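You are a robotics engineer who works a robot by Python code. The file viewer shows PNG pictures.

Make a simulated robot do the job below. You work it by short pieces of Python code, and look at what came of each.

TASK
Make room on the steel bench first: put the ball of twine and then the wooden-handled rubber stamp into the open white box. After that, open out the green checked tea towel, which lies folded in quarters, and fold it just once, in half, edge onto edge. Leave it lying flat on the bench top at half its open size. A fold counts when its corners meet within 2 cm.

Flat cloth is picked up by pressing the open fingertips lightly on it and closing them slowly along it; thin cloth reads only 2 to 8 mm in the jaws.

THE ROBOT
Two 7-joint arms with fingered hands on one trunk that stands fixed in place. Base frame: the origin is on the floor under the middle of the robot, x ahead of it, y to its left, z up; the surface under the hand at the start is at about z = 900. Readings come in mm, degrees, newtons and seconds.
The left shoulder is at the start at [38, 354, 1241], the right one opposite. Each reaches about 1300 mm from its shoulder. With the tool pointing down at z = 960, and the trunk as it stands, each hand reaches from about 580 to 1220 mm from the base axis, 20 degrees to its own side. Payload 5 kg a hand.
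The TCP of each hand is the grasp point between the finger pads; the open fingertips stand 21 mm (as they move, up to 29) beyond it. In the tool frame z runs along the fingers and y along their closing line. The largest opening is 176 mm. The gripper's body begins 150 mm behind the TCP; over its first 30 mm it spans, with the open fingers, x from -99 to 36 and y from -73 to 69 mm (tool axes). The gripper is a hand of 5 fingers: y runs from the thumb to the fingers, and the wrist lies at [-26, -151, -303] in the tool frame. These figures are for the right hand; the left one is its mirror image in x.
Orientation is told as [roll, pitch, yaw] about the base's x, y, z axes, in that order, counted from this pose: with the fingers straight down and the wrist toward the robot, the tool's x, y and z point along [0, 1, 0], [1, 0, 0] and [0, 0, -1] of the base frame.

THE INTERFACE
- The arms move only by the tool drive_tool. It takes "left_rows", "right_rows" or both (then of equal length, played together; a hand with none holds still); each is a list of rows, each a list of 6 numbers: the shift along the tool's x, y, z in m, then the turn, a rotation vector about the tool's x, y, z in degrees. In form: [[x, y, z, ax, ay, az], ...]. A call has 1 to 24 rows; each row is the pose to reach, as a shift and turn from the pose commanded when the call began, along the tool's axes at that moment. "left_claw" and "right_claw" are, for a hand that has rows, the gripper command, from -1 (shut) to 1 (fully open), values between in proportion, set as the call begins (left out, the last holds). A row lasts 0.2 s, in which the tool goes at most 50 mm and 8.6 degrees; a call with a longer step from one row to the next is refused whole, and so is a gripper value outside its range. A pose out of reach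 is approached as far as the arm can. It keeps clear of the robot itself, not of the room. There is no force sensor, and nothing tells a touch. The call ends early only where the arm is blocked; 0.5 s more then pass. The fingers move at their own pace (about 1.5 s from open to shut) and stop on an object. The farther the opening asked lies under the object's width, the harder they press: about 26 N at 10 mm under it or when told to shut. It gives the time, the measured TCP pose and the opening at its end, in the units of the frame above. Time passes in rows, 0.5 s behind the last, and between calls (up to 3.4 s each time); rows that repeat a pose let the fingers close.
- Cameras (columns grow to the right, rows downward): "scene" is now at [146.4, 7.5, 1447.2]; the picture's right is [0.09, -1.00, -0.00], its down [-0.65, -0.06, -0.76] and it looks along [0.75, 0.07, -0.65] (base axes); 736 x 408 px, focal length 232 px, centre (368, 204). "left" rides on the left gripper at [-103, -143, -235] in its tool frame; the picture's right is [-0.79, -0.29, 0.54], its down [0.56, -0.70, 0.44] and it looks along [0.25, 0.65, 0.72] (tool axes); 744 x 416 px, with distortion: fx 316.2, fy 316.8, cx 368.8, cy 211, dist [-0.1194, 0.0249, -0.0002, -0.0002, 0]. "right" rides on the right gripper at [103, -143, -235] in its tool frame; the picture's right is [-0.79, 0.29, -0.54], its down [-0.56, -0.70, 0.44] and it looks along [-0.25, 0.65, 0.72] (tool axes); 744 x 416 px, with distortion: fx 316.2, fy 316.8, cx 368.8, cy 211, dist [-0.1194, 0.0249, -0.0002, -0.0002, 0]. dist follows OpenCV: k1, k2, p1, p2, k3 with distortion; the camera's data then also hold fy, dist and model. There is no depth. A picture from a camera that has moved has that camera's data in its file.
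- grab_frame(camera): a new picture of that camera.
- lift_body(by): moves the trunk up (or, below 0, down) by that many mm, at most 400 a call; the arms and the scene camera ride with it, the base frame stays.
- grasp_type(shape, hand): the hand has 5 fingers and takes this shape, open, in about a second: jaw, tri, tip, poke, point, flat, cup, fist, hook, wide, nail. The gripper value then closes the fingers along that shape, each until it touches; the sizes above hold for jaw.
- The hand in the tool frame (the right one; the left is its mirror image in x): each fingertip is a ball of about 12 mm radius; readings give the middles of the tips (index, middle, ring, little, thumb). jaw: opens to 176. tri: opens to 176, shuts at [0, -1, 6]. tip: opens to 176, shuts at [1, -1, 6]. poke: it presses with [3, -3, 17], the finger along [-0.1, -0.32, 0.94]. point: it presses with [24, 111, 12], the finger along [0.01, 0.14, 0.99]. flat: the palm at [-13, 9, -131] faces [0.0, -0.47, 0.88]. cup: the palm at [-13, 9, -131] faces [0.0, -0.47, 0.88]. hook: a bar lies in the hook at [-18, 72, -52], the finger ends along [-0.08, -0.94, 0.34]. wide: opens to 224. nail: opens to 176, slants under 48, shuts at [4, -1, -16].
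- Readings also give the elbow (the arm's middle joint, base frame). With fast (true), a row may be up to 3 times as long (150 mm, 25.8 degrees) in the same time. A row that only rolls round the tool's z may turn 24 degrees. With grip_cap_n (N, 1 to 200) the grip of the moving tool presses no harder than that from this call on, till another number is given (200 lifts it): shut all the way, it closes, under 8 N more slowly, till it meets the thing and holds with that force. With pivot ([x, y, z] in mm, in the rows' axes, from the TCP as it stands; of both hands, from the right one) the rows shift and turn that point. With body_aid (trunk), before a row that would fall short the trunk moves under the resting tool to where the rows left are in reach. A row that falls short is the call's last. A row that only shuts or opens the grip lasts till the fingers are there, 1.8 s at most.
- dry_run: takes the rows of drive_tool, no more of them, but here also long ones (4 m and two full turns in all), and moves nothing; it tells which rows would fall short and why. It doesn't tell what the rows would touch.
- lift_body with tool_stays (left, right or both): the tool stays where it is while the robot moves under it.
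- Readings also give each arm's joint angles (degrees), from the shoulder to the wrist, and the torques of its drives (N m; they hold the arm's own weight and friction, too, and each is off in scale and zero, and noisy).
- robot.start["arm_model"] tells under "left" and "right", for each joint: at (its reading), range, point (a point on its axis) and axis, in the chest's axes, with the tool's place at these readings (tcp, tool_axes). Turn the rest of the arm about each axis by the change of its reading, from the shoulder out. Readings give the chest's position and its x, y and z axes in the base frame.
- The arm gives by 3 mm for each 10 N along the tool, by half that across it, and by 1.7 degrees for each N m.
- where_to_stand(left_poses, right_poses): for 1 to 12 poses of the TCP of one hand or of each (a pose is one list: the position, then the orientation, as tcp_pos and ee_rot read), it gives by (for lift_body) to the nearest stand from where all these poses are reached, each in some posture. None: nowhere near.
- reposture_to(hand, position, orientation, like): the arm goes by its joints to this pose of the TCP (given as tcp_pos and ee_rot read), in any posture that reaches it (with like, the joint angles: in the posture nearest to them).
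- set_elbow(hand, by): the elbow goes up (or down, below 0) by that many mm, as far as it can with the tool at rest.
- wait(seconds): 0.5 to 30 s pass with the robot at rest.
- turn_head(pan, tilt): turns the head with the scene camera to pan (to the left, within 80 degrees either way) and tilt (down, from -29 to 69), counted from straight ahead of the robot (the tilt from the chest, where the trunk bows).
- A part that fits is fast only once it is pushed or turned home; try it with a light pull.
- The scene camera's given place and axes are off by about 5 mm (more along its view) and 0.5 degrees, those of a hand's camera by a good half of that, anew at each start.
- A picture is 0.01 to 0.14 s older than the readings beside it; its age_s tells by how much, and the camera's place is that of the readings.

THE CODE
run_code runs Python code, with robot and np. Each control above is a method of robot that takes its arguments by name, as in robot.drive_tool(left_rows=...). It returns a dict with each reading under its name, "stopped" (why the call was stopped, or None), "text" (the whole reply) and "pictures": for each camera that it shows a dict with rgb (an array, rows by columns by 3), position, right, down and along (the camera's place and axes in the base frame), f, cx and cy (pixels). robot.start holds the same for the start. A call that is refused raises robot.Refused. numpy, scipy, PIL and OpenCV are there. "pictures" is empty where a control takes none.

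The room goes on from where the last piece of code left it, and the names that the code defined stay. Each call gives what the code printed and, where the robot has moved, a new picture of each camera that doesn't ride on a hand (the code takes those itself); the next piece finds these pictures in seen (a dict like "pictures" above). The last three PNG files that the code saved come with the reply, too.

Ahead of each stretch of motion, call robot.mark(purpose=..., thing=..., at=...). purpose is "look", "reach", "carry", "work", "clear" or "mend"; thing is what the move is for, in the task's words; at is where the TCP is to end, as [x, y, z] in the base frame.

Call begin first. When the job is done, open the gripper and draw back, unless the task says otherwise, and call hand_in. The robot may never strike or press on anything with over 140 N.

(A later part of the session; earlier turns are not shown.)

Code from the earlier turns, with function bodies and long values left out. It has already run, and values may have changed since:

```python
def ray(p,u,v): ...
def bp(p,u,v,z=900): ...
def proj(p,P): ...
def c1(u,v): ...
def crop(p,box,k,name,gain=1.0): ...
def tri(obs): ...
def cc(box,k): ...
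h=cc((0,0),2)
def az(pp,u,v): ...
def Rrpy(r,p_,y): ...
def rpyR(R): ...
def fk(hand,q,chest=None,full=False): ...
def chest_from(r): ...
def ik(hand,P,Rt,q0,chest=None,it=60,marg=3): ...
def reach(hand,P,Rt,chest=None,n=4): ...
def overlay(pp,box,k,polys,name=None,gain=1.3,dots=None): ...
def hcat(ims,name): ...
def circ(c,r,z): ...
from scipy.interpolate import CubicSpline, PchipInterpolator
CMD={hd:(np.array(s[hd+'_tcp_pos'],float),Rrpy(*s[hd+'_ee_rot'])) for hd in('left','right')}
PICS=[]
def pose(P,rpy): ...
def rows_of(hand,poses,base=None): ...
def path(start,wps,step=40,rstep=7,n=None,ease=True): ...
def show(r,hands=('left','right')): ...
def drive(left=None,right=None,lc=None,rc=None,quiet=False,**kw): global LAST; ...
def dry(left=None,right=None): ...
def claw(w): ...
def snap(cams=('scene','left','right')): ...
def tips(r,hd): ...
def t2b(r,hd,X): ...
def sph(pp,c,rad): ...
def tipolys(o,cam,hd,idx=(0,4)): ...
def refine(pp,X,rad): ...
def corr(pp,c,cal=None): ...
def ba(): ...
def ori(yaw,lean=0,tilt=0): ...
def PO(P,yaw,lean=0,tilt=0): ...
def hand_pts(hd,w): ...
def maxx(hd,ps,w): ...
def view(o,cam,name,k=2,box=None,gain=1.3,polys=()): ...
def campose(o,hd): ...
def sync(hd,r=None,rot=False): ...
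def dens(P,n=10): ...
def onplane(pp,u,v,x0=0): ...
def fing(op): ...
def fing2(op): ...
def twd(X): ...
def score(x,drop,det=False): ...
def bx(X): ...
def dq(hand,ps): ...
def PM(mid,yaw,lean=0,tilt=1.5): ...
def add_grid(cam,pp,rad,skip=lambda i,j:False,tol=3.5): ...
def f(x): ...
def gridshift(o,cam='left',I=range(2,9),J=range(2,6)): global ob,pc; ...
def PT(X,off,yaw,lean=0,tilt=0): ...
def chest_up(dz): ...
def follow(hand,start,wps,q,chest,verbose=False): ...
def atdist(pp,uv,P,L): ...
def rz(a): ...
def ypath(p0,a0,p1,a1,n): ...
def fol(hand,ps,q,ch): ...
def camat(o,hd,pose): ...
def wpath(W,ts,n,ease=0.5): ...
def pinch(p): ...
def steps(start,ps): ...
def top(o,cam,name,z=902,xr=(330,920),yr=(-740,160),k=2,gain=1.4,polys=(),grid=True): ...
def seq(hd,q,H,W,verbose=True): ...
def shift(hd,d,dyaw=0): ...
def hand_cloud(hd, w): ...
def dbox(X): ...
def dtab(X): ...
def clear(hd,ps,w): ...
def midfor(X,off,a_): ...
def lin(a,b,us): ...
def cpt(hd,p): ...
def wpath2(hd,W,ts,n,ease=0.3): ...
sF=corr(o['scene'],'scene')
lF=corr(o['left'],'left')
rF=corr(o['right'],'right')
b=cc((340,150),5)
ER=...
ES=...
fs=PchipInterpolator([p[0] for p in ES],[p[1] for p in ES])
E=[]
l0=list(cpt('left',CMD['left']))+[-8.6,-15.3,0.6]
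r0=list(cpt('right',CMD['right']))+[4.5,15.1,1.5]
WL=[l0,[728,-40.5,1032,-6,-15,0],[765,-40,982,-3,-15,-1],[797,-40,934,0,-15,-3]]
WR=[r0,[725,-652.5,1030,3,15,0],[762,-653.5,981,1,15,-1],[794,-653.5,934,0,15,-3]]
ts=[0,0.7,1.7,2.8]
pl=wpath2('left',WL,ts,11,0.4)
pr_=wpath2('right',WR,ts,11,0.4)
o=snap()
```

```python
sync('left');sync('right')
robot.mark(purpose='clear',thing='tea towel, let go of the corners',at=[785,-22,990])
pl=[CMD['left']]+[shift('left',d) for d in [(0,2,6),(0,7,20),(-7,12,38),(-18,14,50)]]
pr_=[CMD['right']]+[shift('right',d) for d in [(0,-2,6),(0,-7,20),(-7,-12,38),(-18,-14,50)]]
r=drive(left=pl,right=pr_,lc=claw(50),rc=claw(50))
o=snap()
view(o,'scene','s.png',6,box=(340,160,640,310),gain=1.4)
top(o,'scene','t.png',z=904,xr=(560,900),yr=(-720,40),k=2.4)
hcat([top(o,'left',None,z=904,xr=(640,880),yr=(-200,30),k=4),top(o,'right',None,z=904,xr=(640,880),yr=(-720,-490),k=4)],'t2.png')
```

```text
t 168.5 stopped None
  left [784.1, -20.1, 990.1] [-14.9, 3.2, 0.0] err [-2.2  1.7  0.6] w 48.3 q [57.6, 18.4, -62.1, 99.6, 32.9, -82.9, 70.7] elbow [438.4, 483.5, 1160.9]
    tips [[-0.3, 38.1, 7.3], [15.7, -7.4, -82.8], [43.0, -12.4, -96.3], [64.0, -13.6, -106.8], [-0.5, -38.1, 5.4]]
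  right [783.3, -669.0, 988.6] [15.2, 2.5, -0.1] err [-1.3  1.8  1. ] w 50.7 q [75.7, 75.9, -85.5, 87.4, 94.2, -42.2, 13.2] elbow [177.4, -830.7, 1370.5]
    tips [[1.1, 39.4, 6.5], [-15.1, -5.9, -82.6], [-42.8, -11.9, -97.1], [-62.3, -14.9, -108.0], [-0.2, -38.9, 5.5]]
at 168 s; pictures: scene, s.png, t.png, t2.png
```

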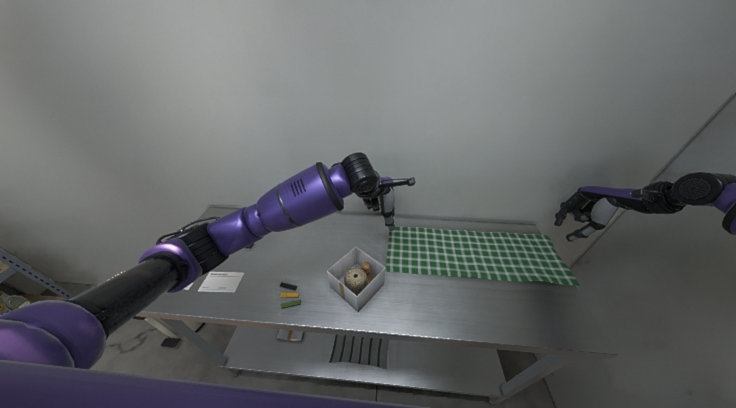

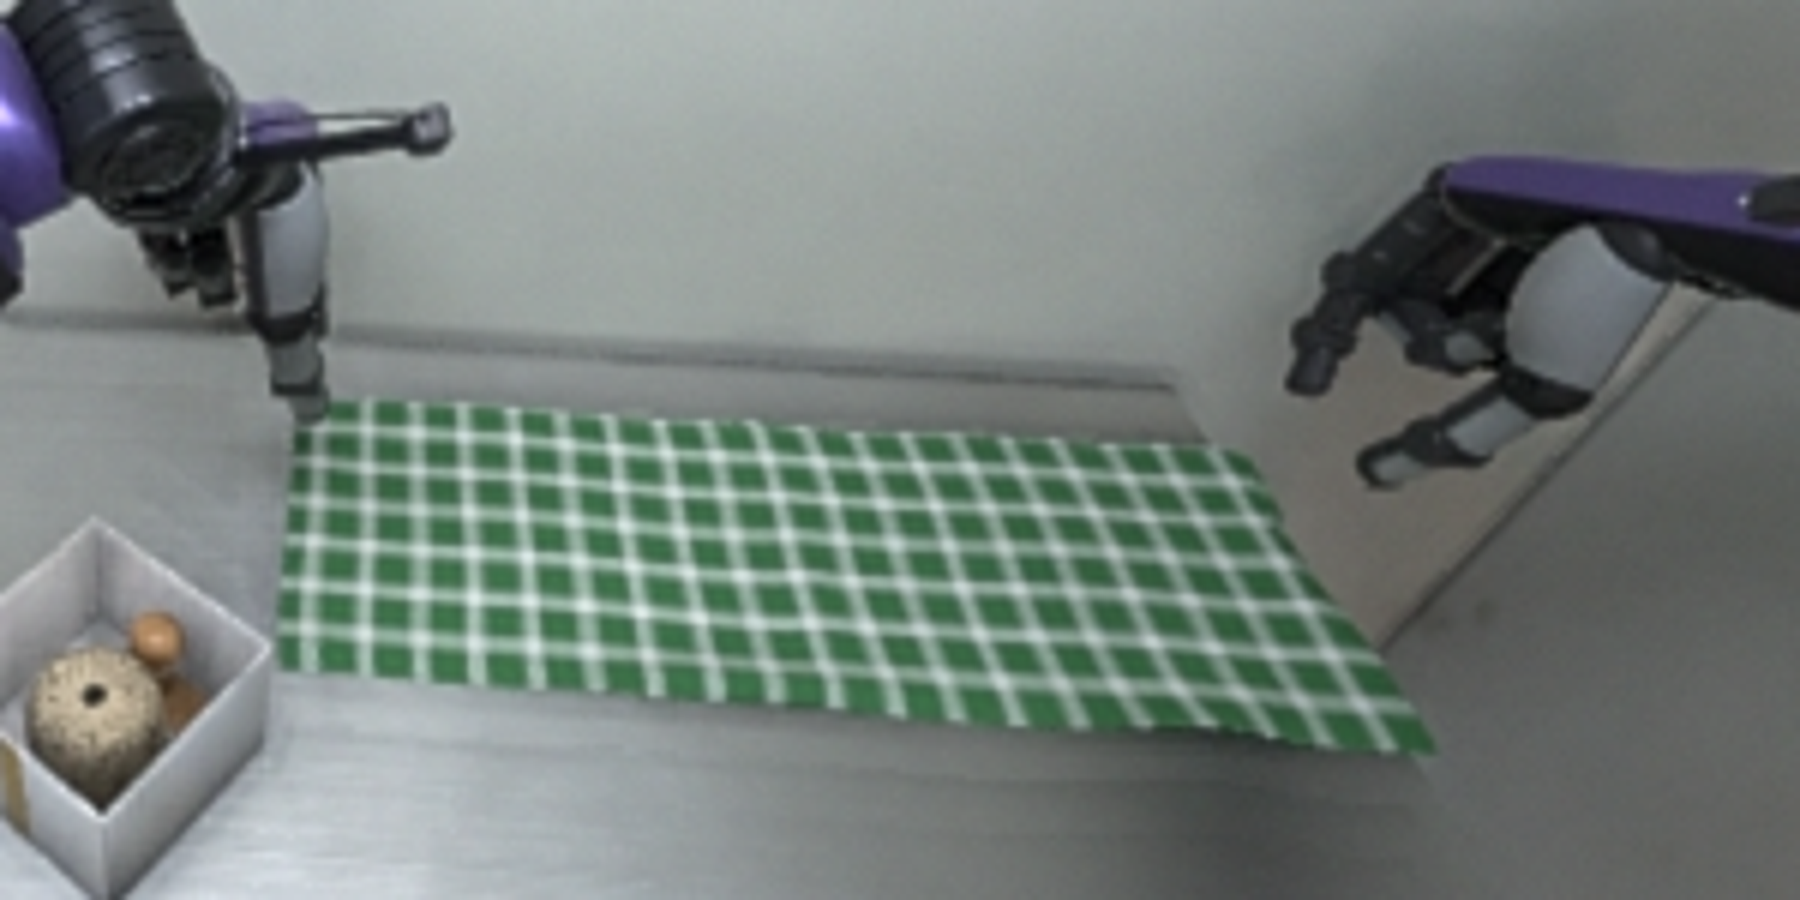

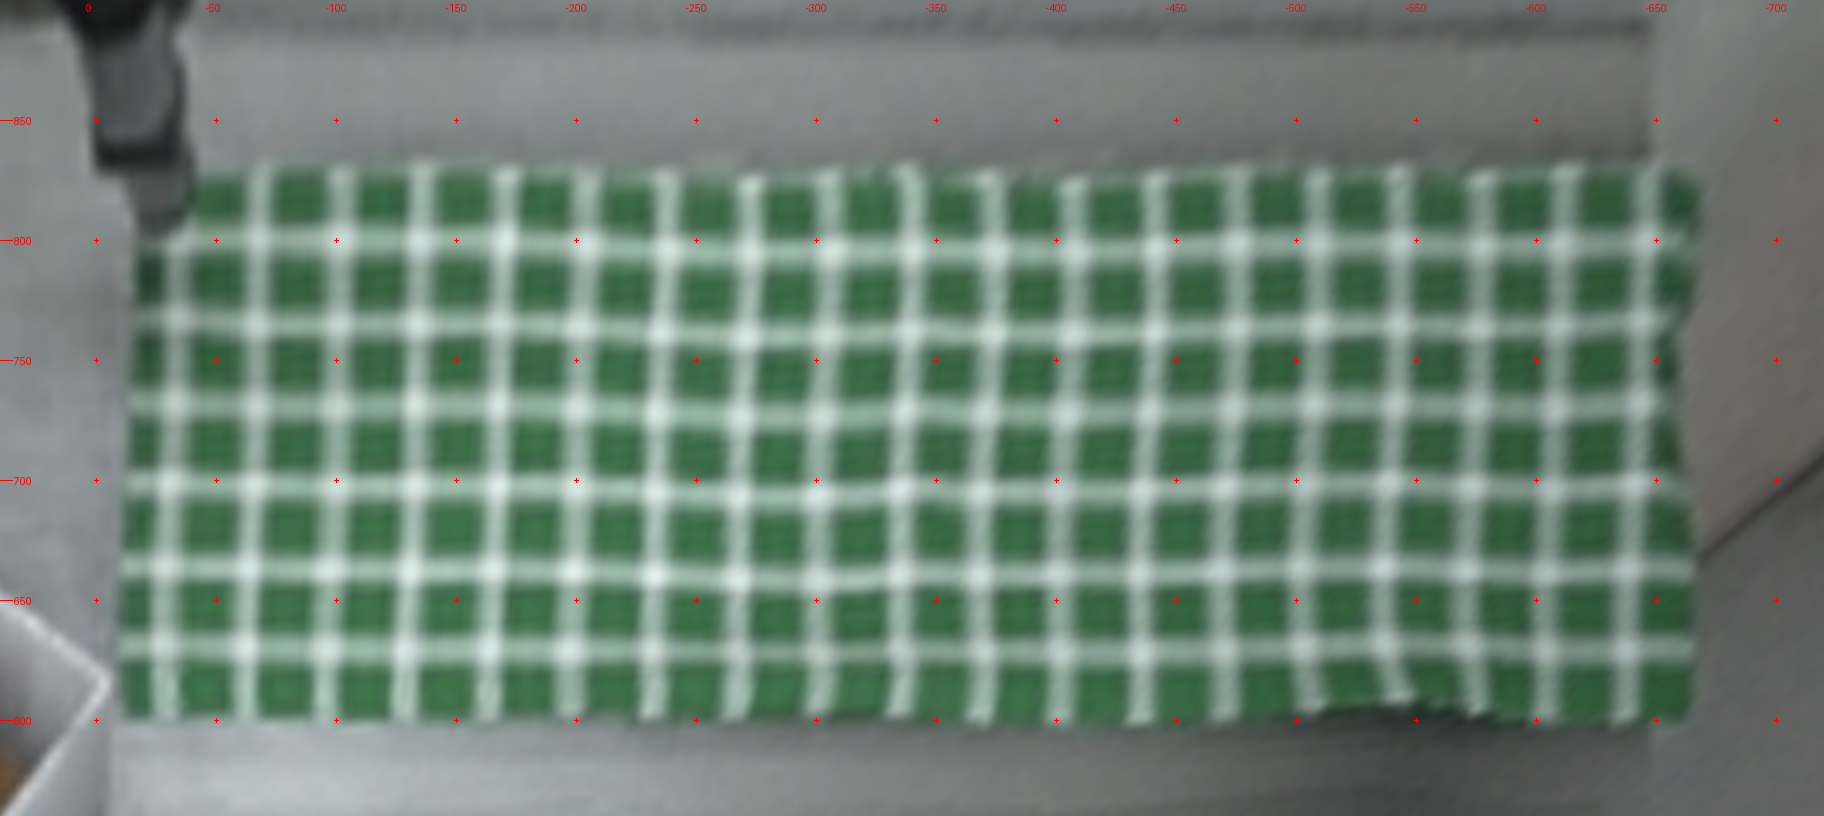

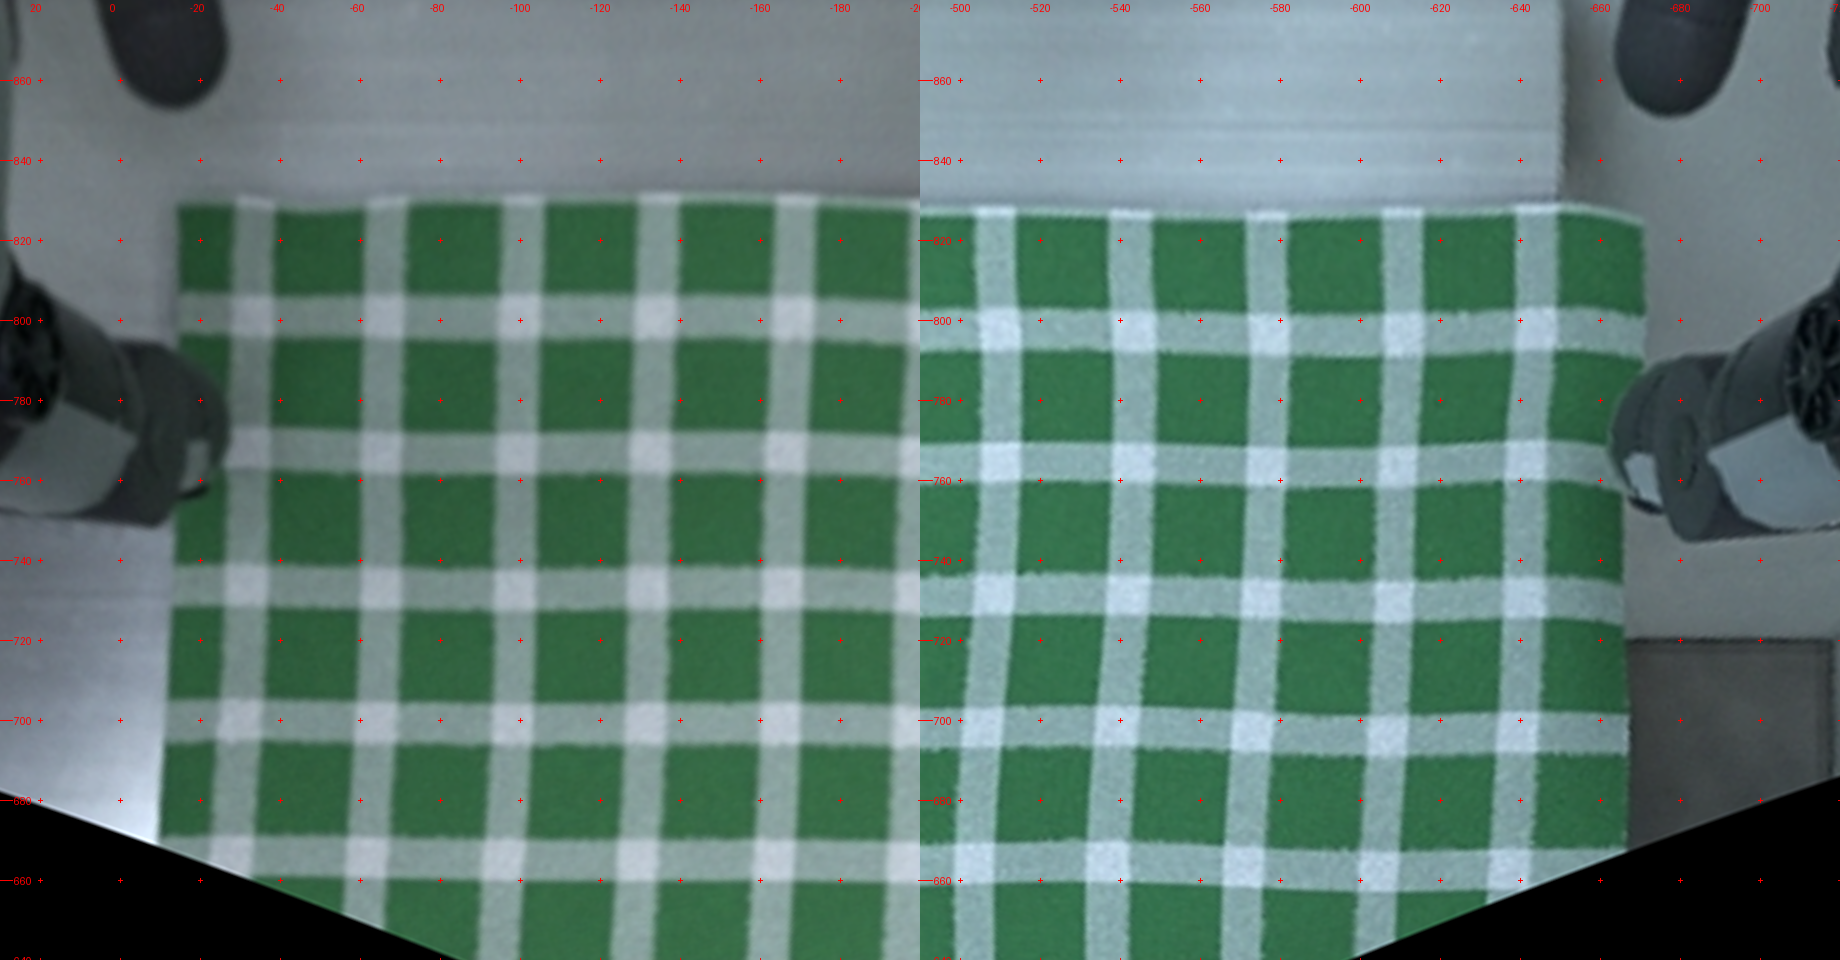

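```python
sync('left');sync('right')
l0=list(pinch(CMD['left']))+[0,-15,-3];r0=list(pinch(CMD['right']))+[0,15,-3]
pl=wpath([l0,[715,-85,958,-4,-6,0],[690,-100,926,-5,-3,1],[690,-100,912.5,-5,-3,1]],[0,1,1.6,2],8,0.3)
pr_=wpath([r0,[712,-585,958,4,6,0],[686,-558,926,5,3,1],[686,-558,912.5,5,3,1]],[0,1,1.6,2],8,0.3)
u=[0.12,0.38,0.68,0.9,1]
pl+=[PM((690,-100+32*t,912.5),-5,-3,1) for t in u];pr_+=[PM((686,-558+32*t,912.5),5,3,1) for t in u]
print(steps(CMD['left'],pl),steps(CMD['right'],pr_));print(clear('left',pl,96));print([c[4] for c in clear('right',pr_,96)],maxx('left',pl[:2],96),maxx('right',pr_[:2],96))
print([pinch(p).round().tolist() for p in pr_])
print(robot.dry_run(left_rows=rows_of('left',pl),right_rows=rows_of('right',pr_))['text'][:100])
```

```text
(np.float64(26.2), np.float64(2.8)) (np.float64(29.7), np.float64(2.8))
[(107, 7, 64, 0, 29), (100, 7, 60, 0, 49), (92, 7, 52, 0, 68), (84, 7, 43, 5, 85), (78, 7, 28, 5, 102), (76, 7, 12, 5, 112), (76, 7, 3, 5, 113), (76, 7, -3, 5, 113), (73, 7, -3, 5, 113), (65, 7, -3, 5, 113), (57, 7, -3, 5, 113), (51, 7, -3, 5, 113), (49, 7, -3, 5, 113)]
[30, 51, 70, 88, 106, 116, 117, 117, 117, 117, 117, 117, 117] 867.1886711389927 865.8943477093829
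[[766.0, -647.0, 980.0], [747.0, -625.0, 975.0], [729.0, -603.0, 968.0], [712.0, -585.0, 958.0], [696.0, -568.0, 943.0], [686.0, -558.0, 928.0], [686.0, -558.0, 919.0], [686.0, -558.0, 912.0], [686.0, -554.0, 912.0], [686.0, -546.0, 912.0], [686.0, -536.0, 912.0], [686.0, -529.0, 912.0], [686.0, -526.0, 912.0]]
every row is in reach
left fingertips at the last pose, as now bent (base frame): [[728.0, -73.0, 91
at 168 s; pictures: scene
```

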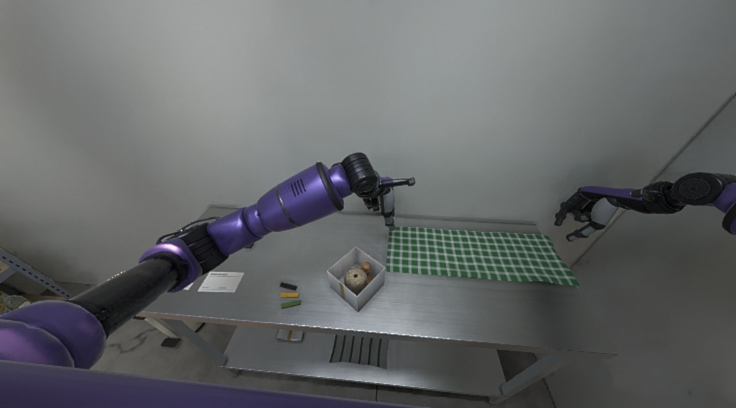

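```python
robot.mark(purpose='work',thing='tea towel, slide the folded towel wholly onto the bench',at=[690,-68,919])
r=drive(left=pl,right=pr_,lc=claw(96),rc=claw(96))
o=snap()
print(tips(o['r'],'left')[[0,4]],tips(o['r'],'right')[[0,4]])
view(o,'scene','s.png',6,box=(320,160,640,310),gain=1.4)
top(o,'scene','t.png',z=904,xr=(520,900),yr=(-700,80),k=2.3)
view(o,'right','r.png',2,gain=1.2)
```

```text
t 171.5 stopped None
  left [688.4, -69.8, 922.5] [-3.3, -0.3, -5.1] err [-2.  -2.1  3.8] w 95.7 q [56.2, 13.0, -74.3, 104.4, 22.0, -90.8, 74.0] elbow [436.3, 428.6, 1141.3]
    tips [[0.1, 59.9, 7.0], [16.2, -5.7, -81.9], [43.0, -12.4, -96.3], [64.0, -13.6, -106.8], [-0.2, -61.7, 5.1]]
  right [687.2, -527.1, 920.6] [3.0, -0.7, 5.2] err [ 0.8 -0.8  1.9] w 95.1 q [71.4, 77.8, -91.0, 115.3, 49.7, -42.8, 50.5] elbow [158.1, -836.1, 1364.7]
    tips [[-0.2, 60.0, 6.9], [-15.1, -5.9, -82.6], [-42.8, -11.9, -97.1], [-62.3, -14.9, -108.0], [1.4, -62.3, 4.5]]
[[748.1 -75.4 915.8]
 [626.9 -64.8 917.1]] [[ 747.  -521.5  914.4]
 [ 625.1 -531.1  915.4]]
at 171 s; pictures: scene, s.png, t.png, r.png
```

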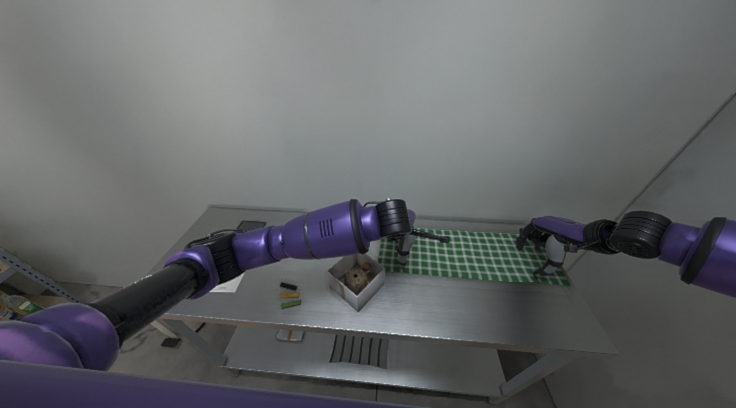

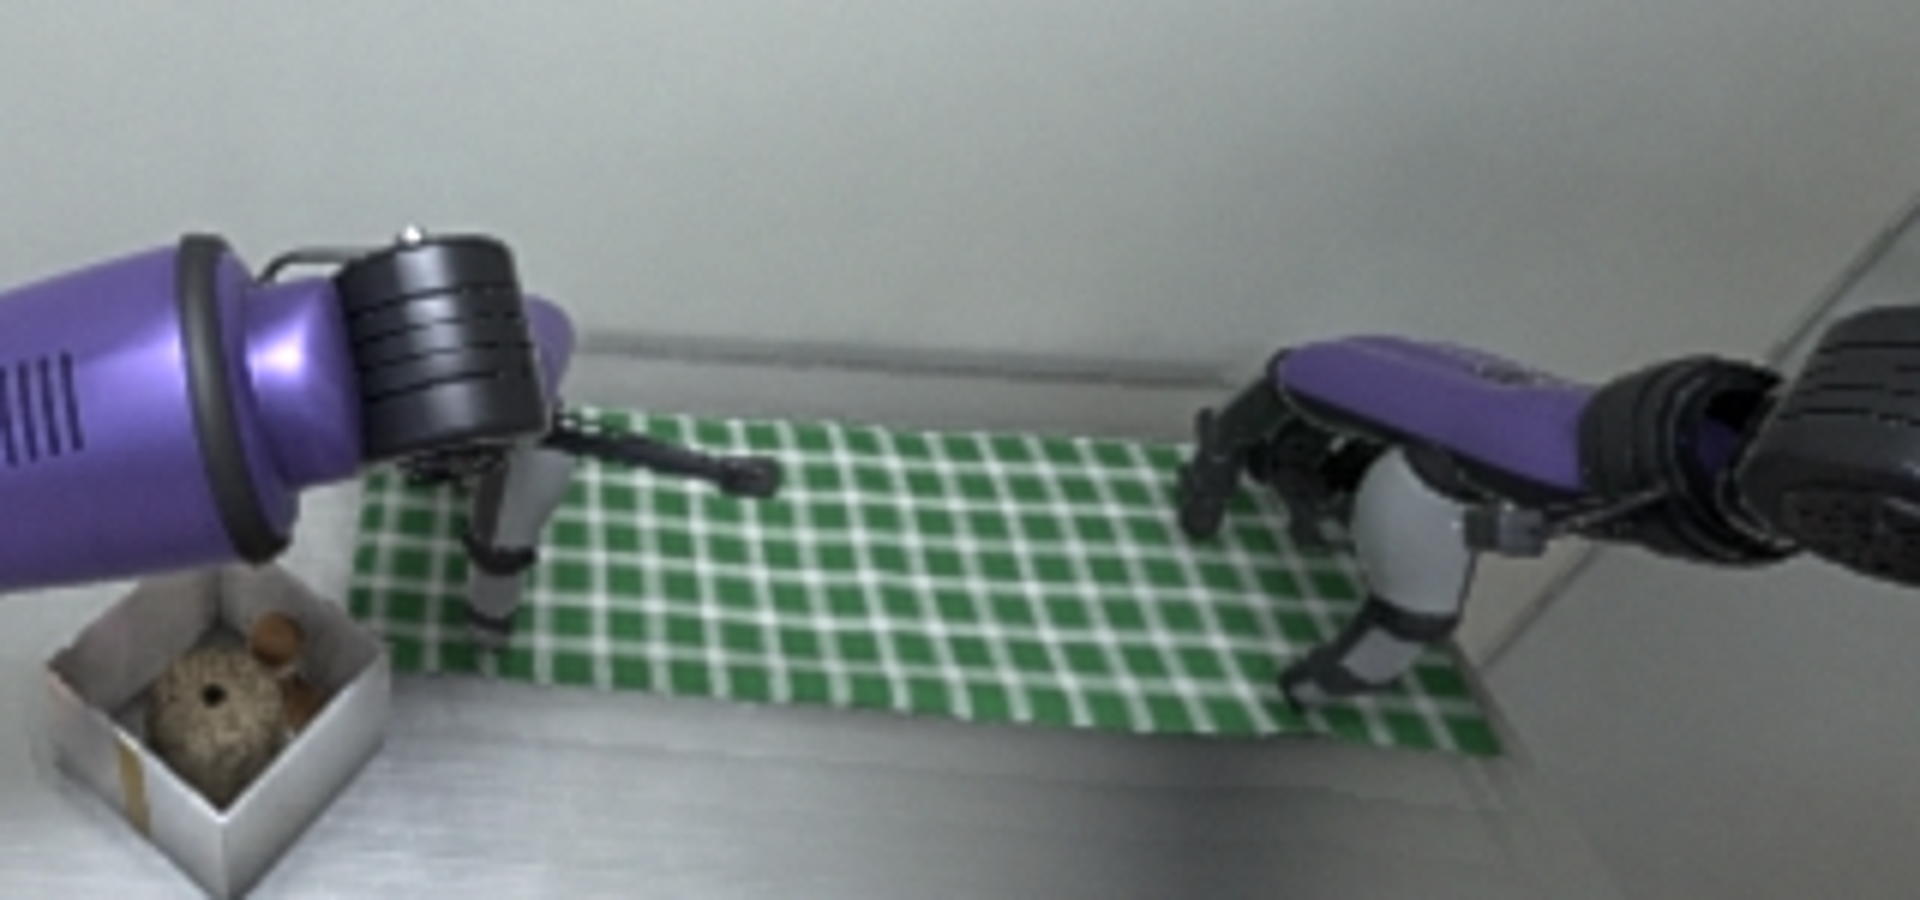

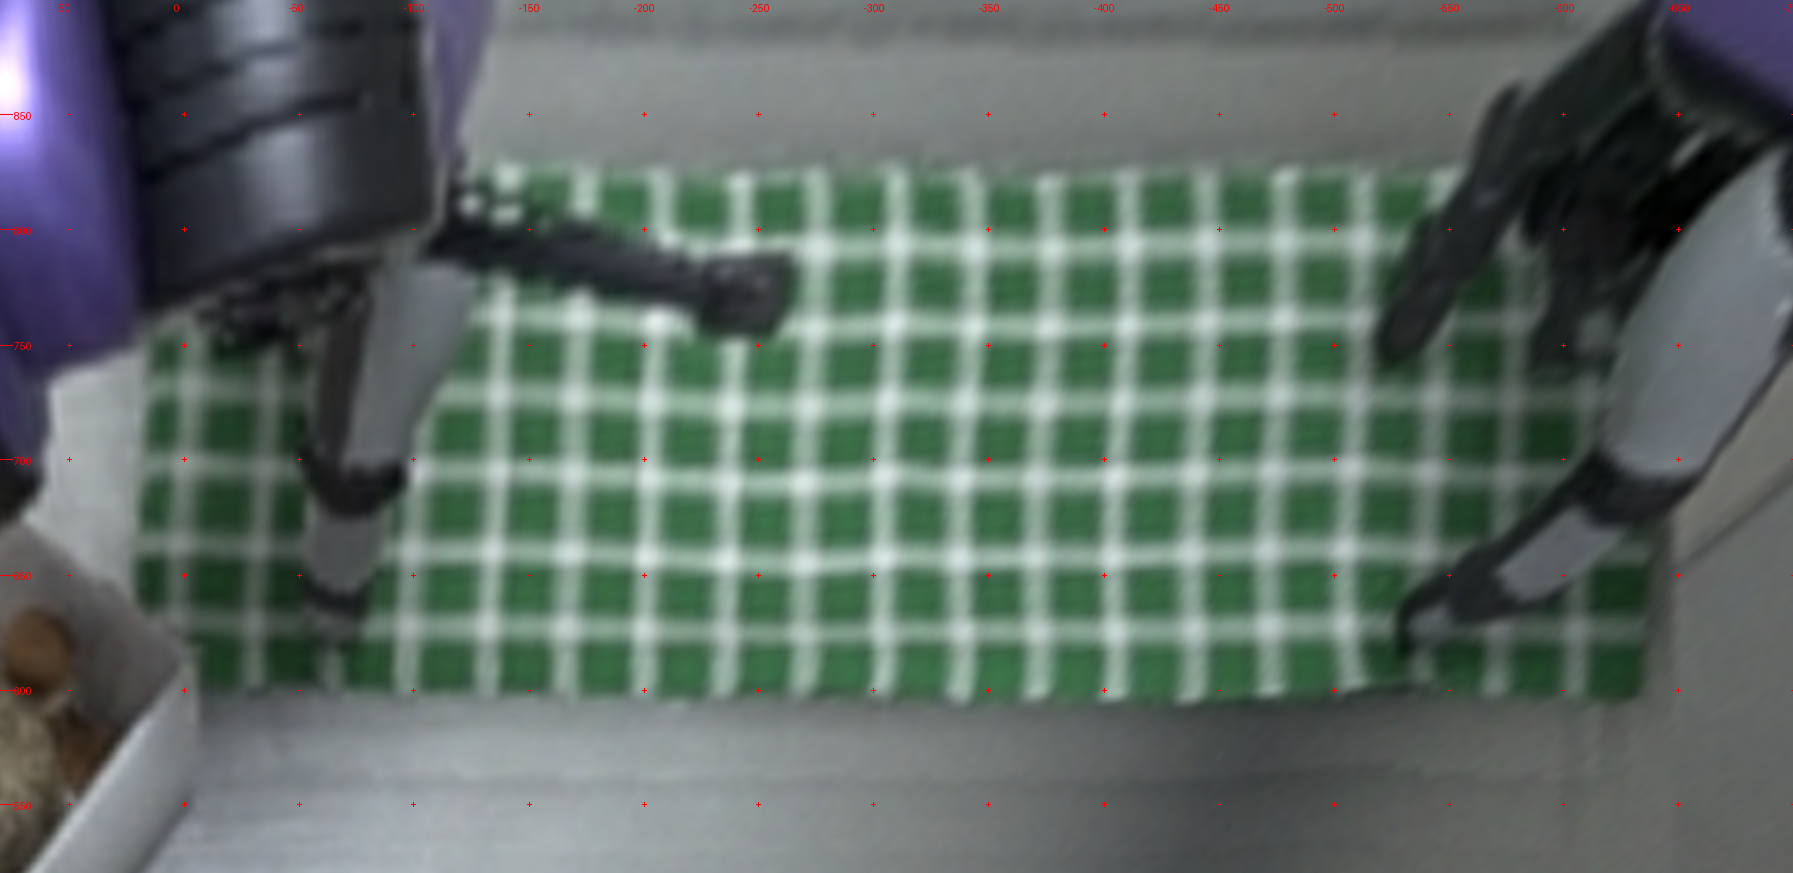

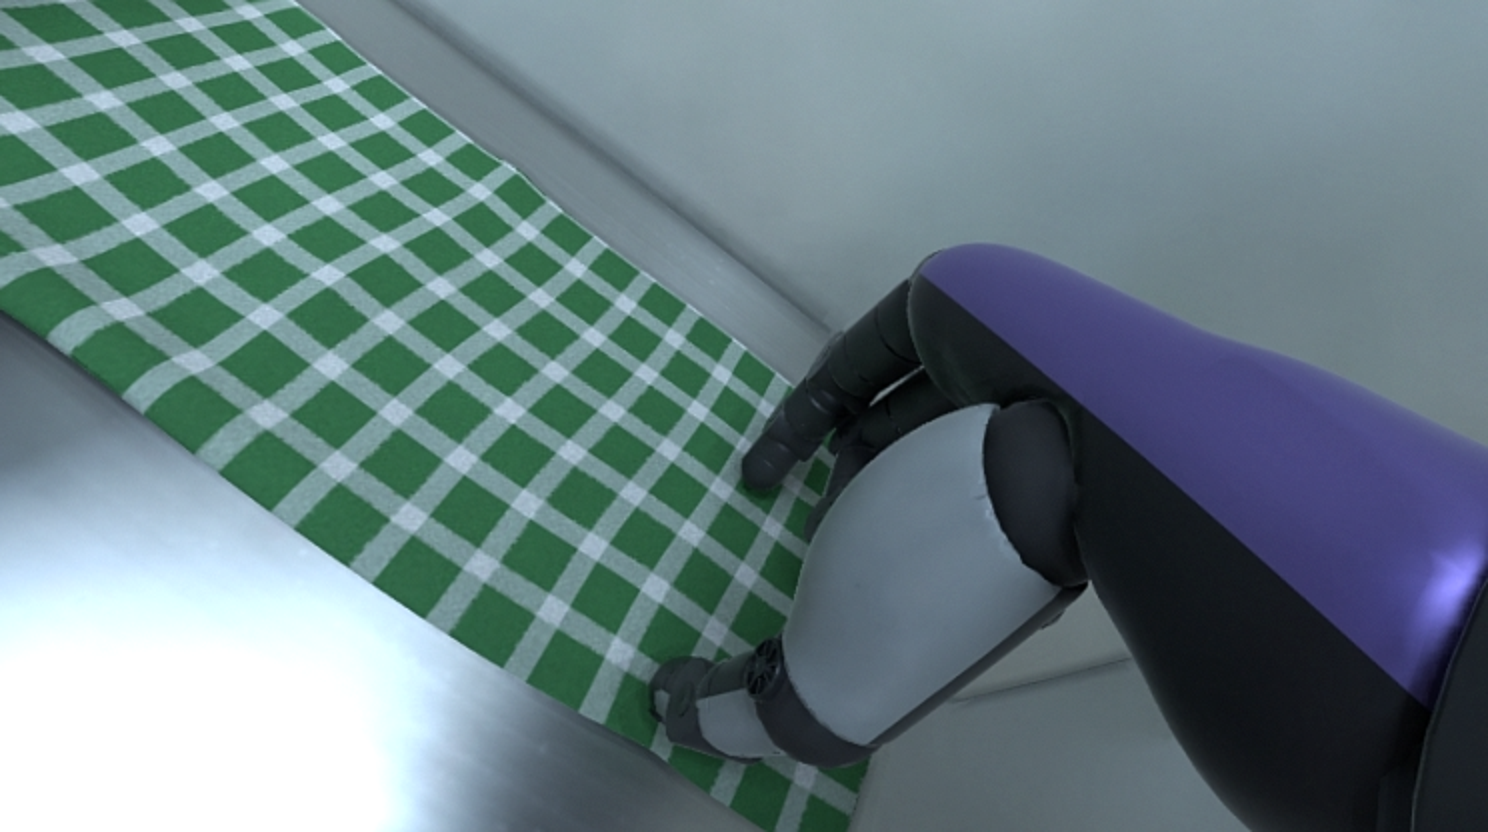

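```python
l0=list(pinch(CMD['left']))+[-5,-3,1];r0=list(pinch(CMD['right']))+[5,3,1]
pl=wpath([l0,[690,-68,950,-5,-3,1],[690,-40,1050,-12,-3,1],[680,90,1125,-25,-3,1],[660,210,1140,-30,-3,1]],[0,0.55,1.5,2.7,3.8],14,0.4)
pr_=wpath([r0,[686,-526,950,5,3,1],[680,-560,1035,8,3,1],[668,-630,1105,12,3,1],[660,-680,1140,15,3,1]],[0,0.55,1.5,2.7,3.8],14,0.4)
print(steps(CMD['left'],pl),[c[0] for c in clear('left',pl,170)])
print(robot.dry_run(left_rows=rows_of('left',pl),right_rows=rows_of('right',pr_))['text'][:100])
print([pinch(p).round().tolist() for p in pl[:6]])
```

```text
(np.float64(45.3), np.float64(4.0)) [31, 33, 41, 39, 43, 56, 72, 93, 109, 117, 128, 140, 150, 159]
every row is in reach
left fingertips at the last pose, as now bent (base frame): [[712.0, 178.0, 11
[[690.0, -68.0, 923.0], [690.0, -68.0, 939.0], [690.0, -67.0, 961.0], [690.0, -62.0, 992.0], [690.0, -51.0, 1027.0], [690.0, -36.0, 1056.0]]
at 171 s; pictures: scene
```

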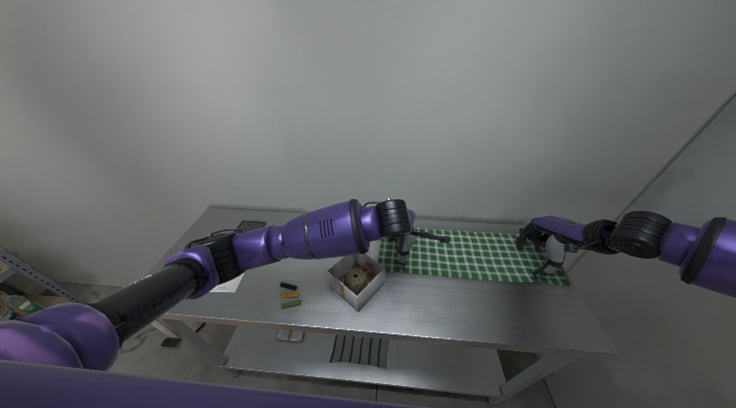

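```python
robot.mark(purpose='clear',thing='tea towel, hands away',at=[660,210,1146])
r=drive(left=pl[:3],right=pr_[:3],quiet=True)
r=drive(left=pl[3:],right=pr_[3:],lc=1,rc=1)
o=snap();PE=o
view(o,'scene','s.png',3,box=(100,150,700,370),gain=1.3)
top(o,'scene','t.png',z=904,xr=(420,900),yr=(-700,200),k=2)
hcat([top(o,'left',None,z=904,xr=(570,870),yr=(-130,70),k=4),top(o,'right',None,z=904,xr=(570,870),yr=(-680,-480),k=4)],'t2.png')
```

```text
t 176.7 stopped None
  left [661.1, 209.8, 1143.2] [-3.1, -1.0, -30.1] err [ 0.6 -0.3 -3. ] w 169.4 q [61.9, 47.9, -50.3, 125.5, 62.0, -82.3, 36.9] elbow [348.0, 704.6, 1260.2]
    tips [[0.0, 99.6, 5.1], [15.9, -6.8, -82.4], [43.0, -12.4, -96.3], [64.0, -13.6, -106.8], [-0.7, -100.9, 3.8]]
  right [660.4, -681.5, 1145.2] [3.1, -1.6, 15.1] err [-0.1 -1.3 -1. ] w 168.5 q [82.2, 91.7, -77.3, 107.4, 93.8, -54.6, 0.9] elbow [45.8, -854.4, 1420.9]
    tips [[-0.1, 98.8, 5.5], [-15.1, -5.9, -82.6], [-42.8, -11.9, -97.1], [-62.3, -14.9, -108.0], [0.2, -100.9, 3.9]]
at 178 s; pictures: scene, s.png, t.png, t2.png
```

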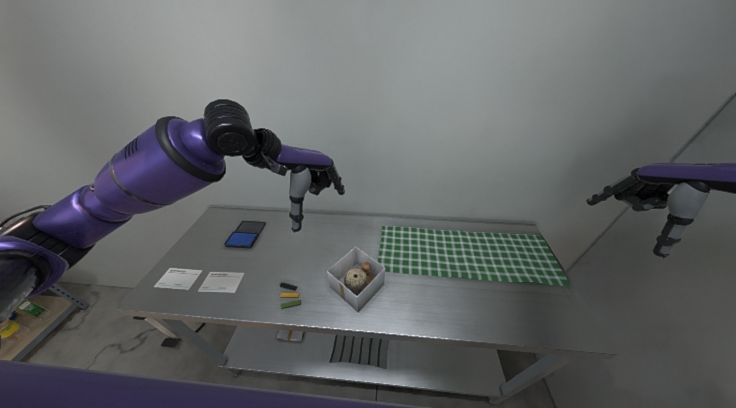

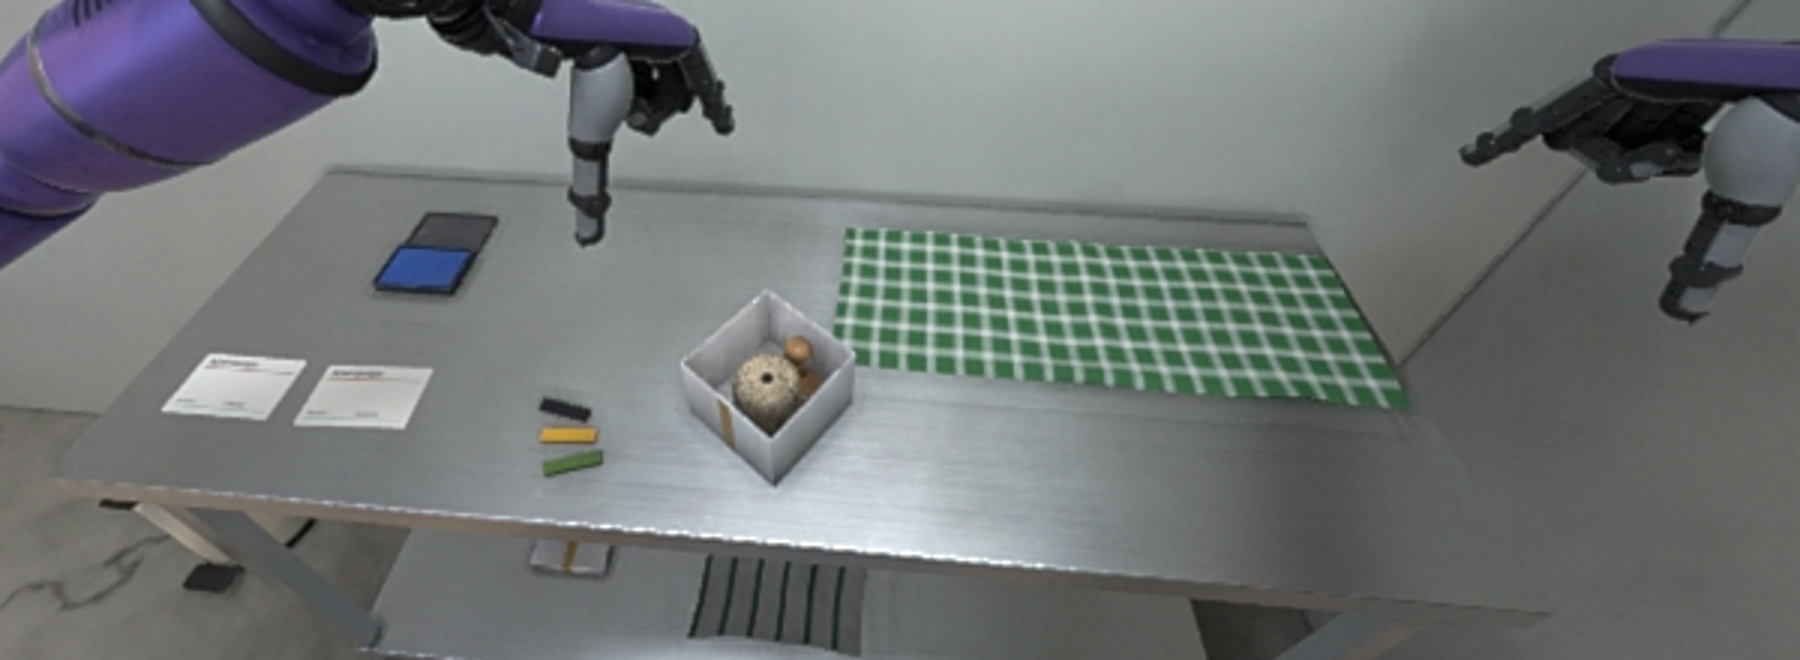

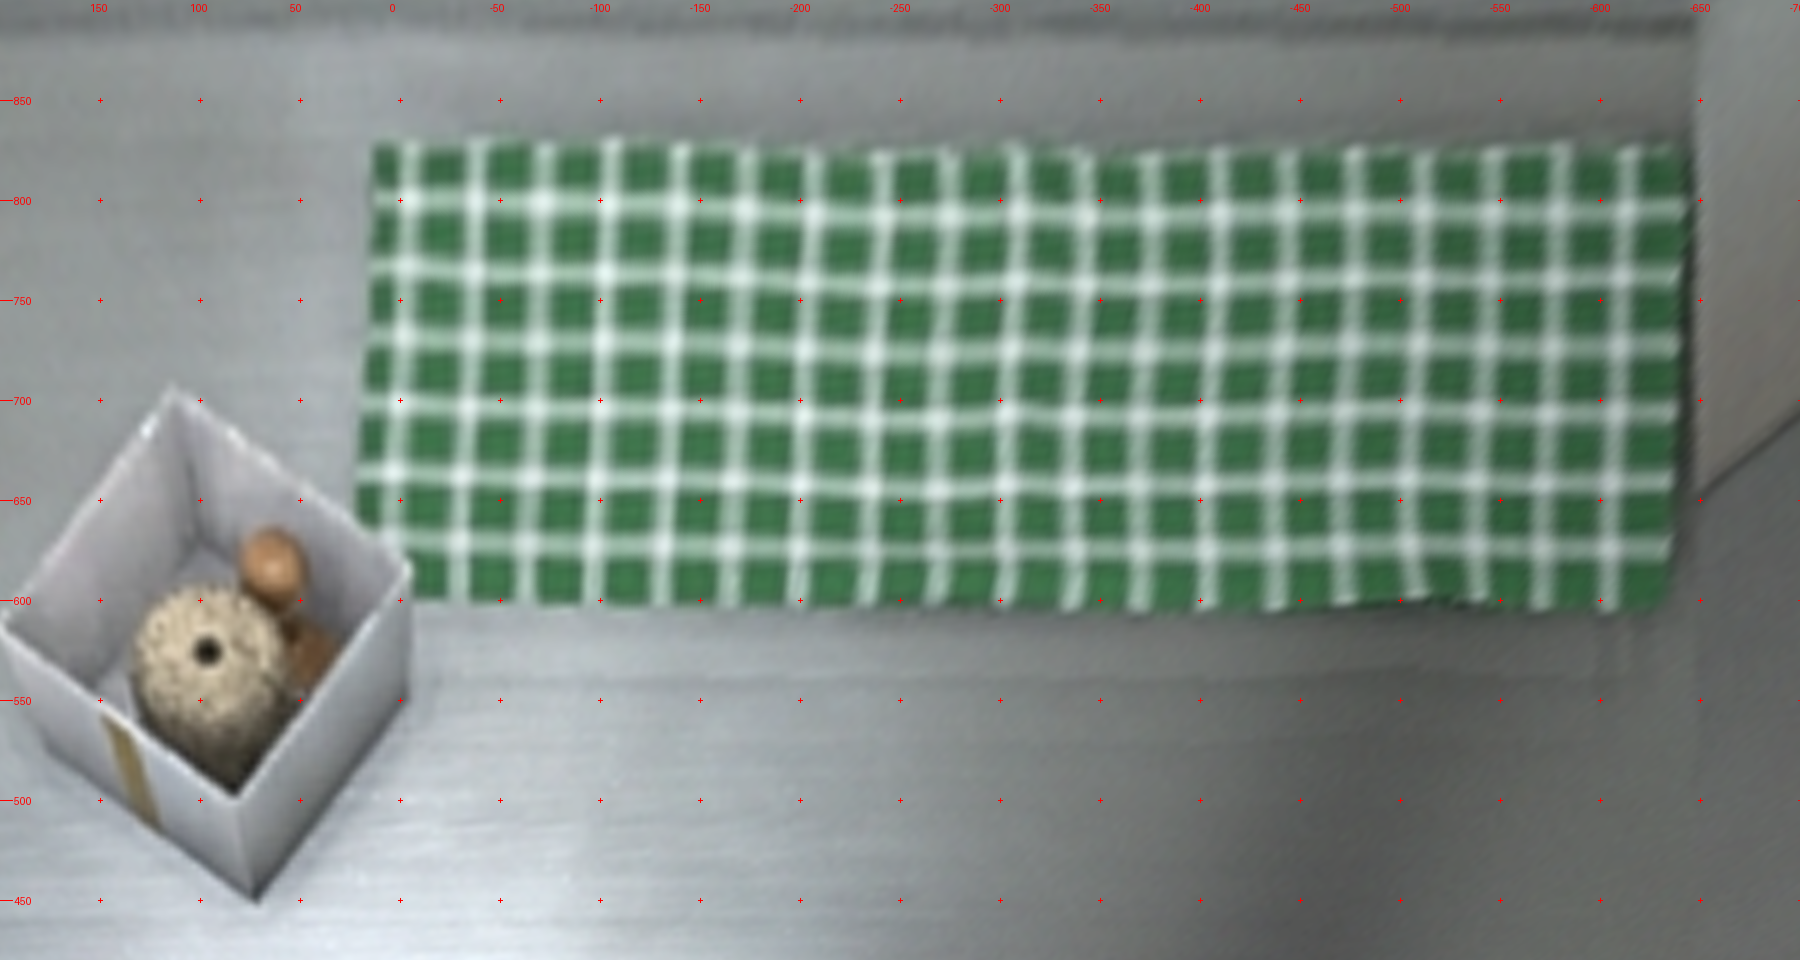

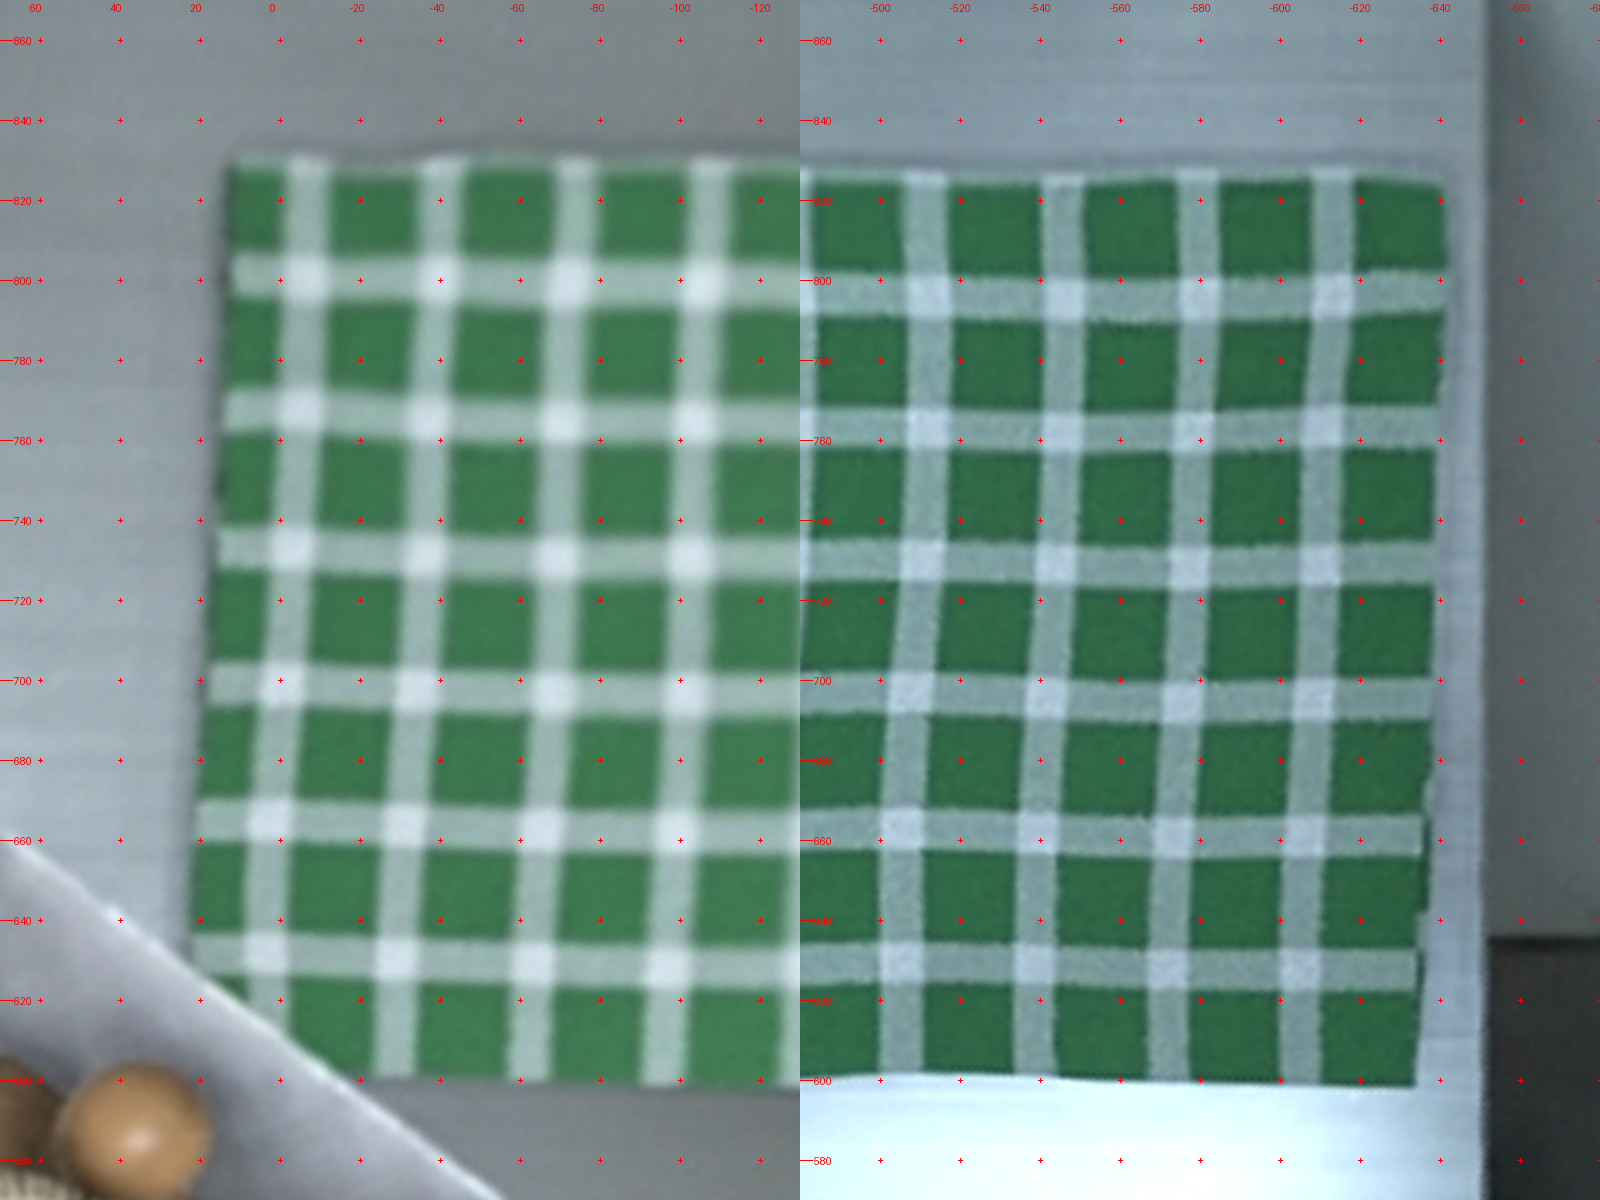

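```python
lE=corr(PE['left'],'left');rE=corr(PE['right'],'right');sE=corr(PE['scene'],'scene')
def around(cam,pp,X,rad,k):
    u,v=proj(pp,np.array([X],float))[0];u,v=int(u),int(v)
    return view(PE,cam,None,k,box=(u-rad,v-rad,u+rad,v+rad),gain=1.7)
hcat([around('left',lE,(810,0,904),36,12),around('right',rE,(810,-630,904),36,12)],'a.png')
o0={'scene':robot.start['pictures']['scene']}
try:
    a=top(o0,'scene',None,z=902,xr=(380,900),yr=(-30,760),k=1.1)
except Exception as e:
    print(e);a=top(PICS[0],'scene',None,z=902,xr=(380,900),yr=(-30,760),k=1.1)
hcat([a,top(PE,'scene',None,z=902,xr=(380,900),yr=(-30,760),k=1.1)],'b.png')
for nm,pp in (('left',lE),('right',rE),('scene',sE)):
    X=np.array([-337,-643,800.]);print(nm,((X-pp['position'])@pp['along']).round(),proj(pp,X[None]).round())
for nm,X in [('FL',(830,12,904)),('FR',(826,-641,904))]:
    print(nm,proj(lE,np.array([X],float)).round(),proj(rE,np.array([X],float)).round())
```

```text
left -13.0 [[-8.2e+10  7.7e+09]]
right -171.0 [[ 33634. -35034.]]
scene 140.0 [[1385. 1789.]]
FL [[434. 192.]] [[100.  15.]]
FR [[571. -15.]] [[329. 247.]]
at 178 s; pictures: a.png, b.png
```

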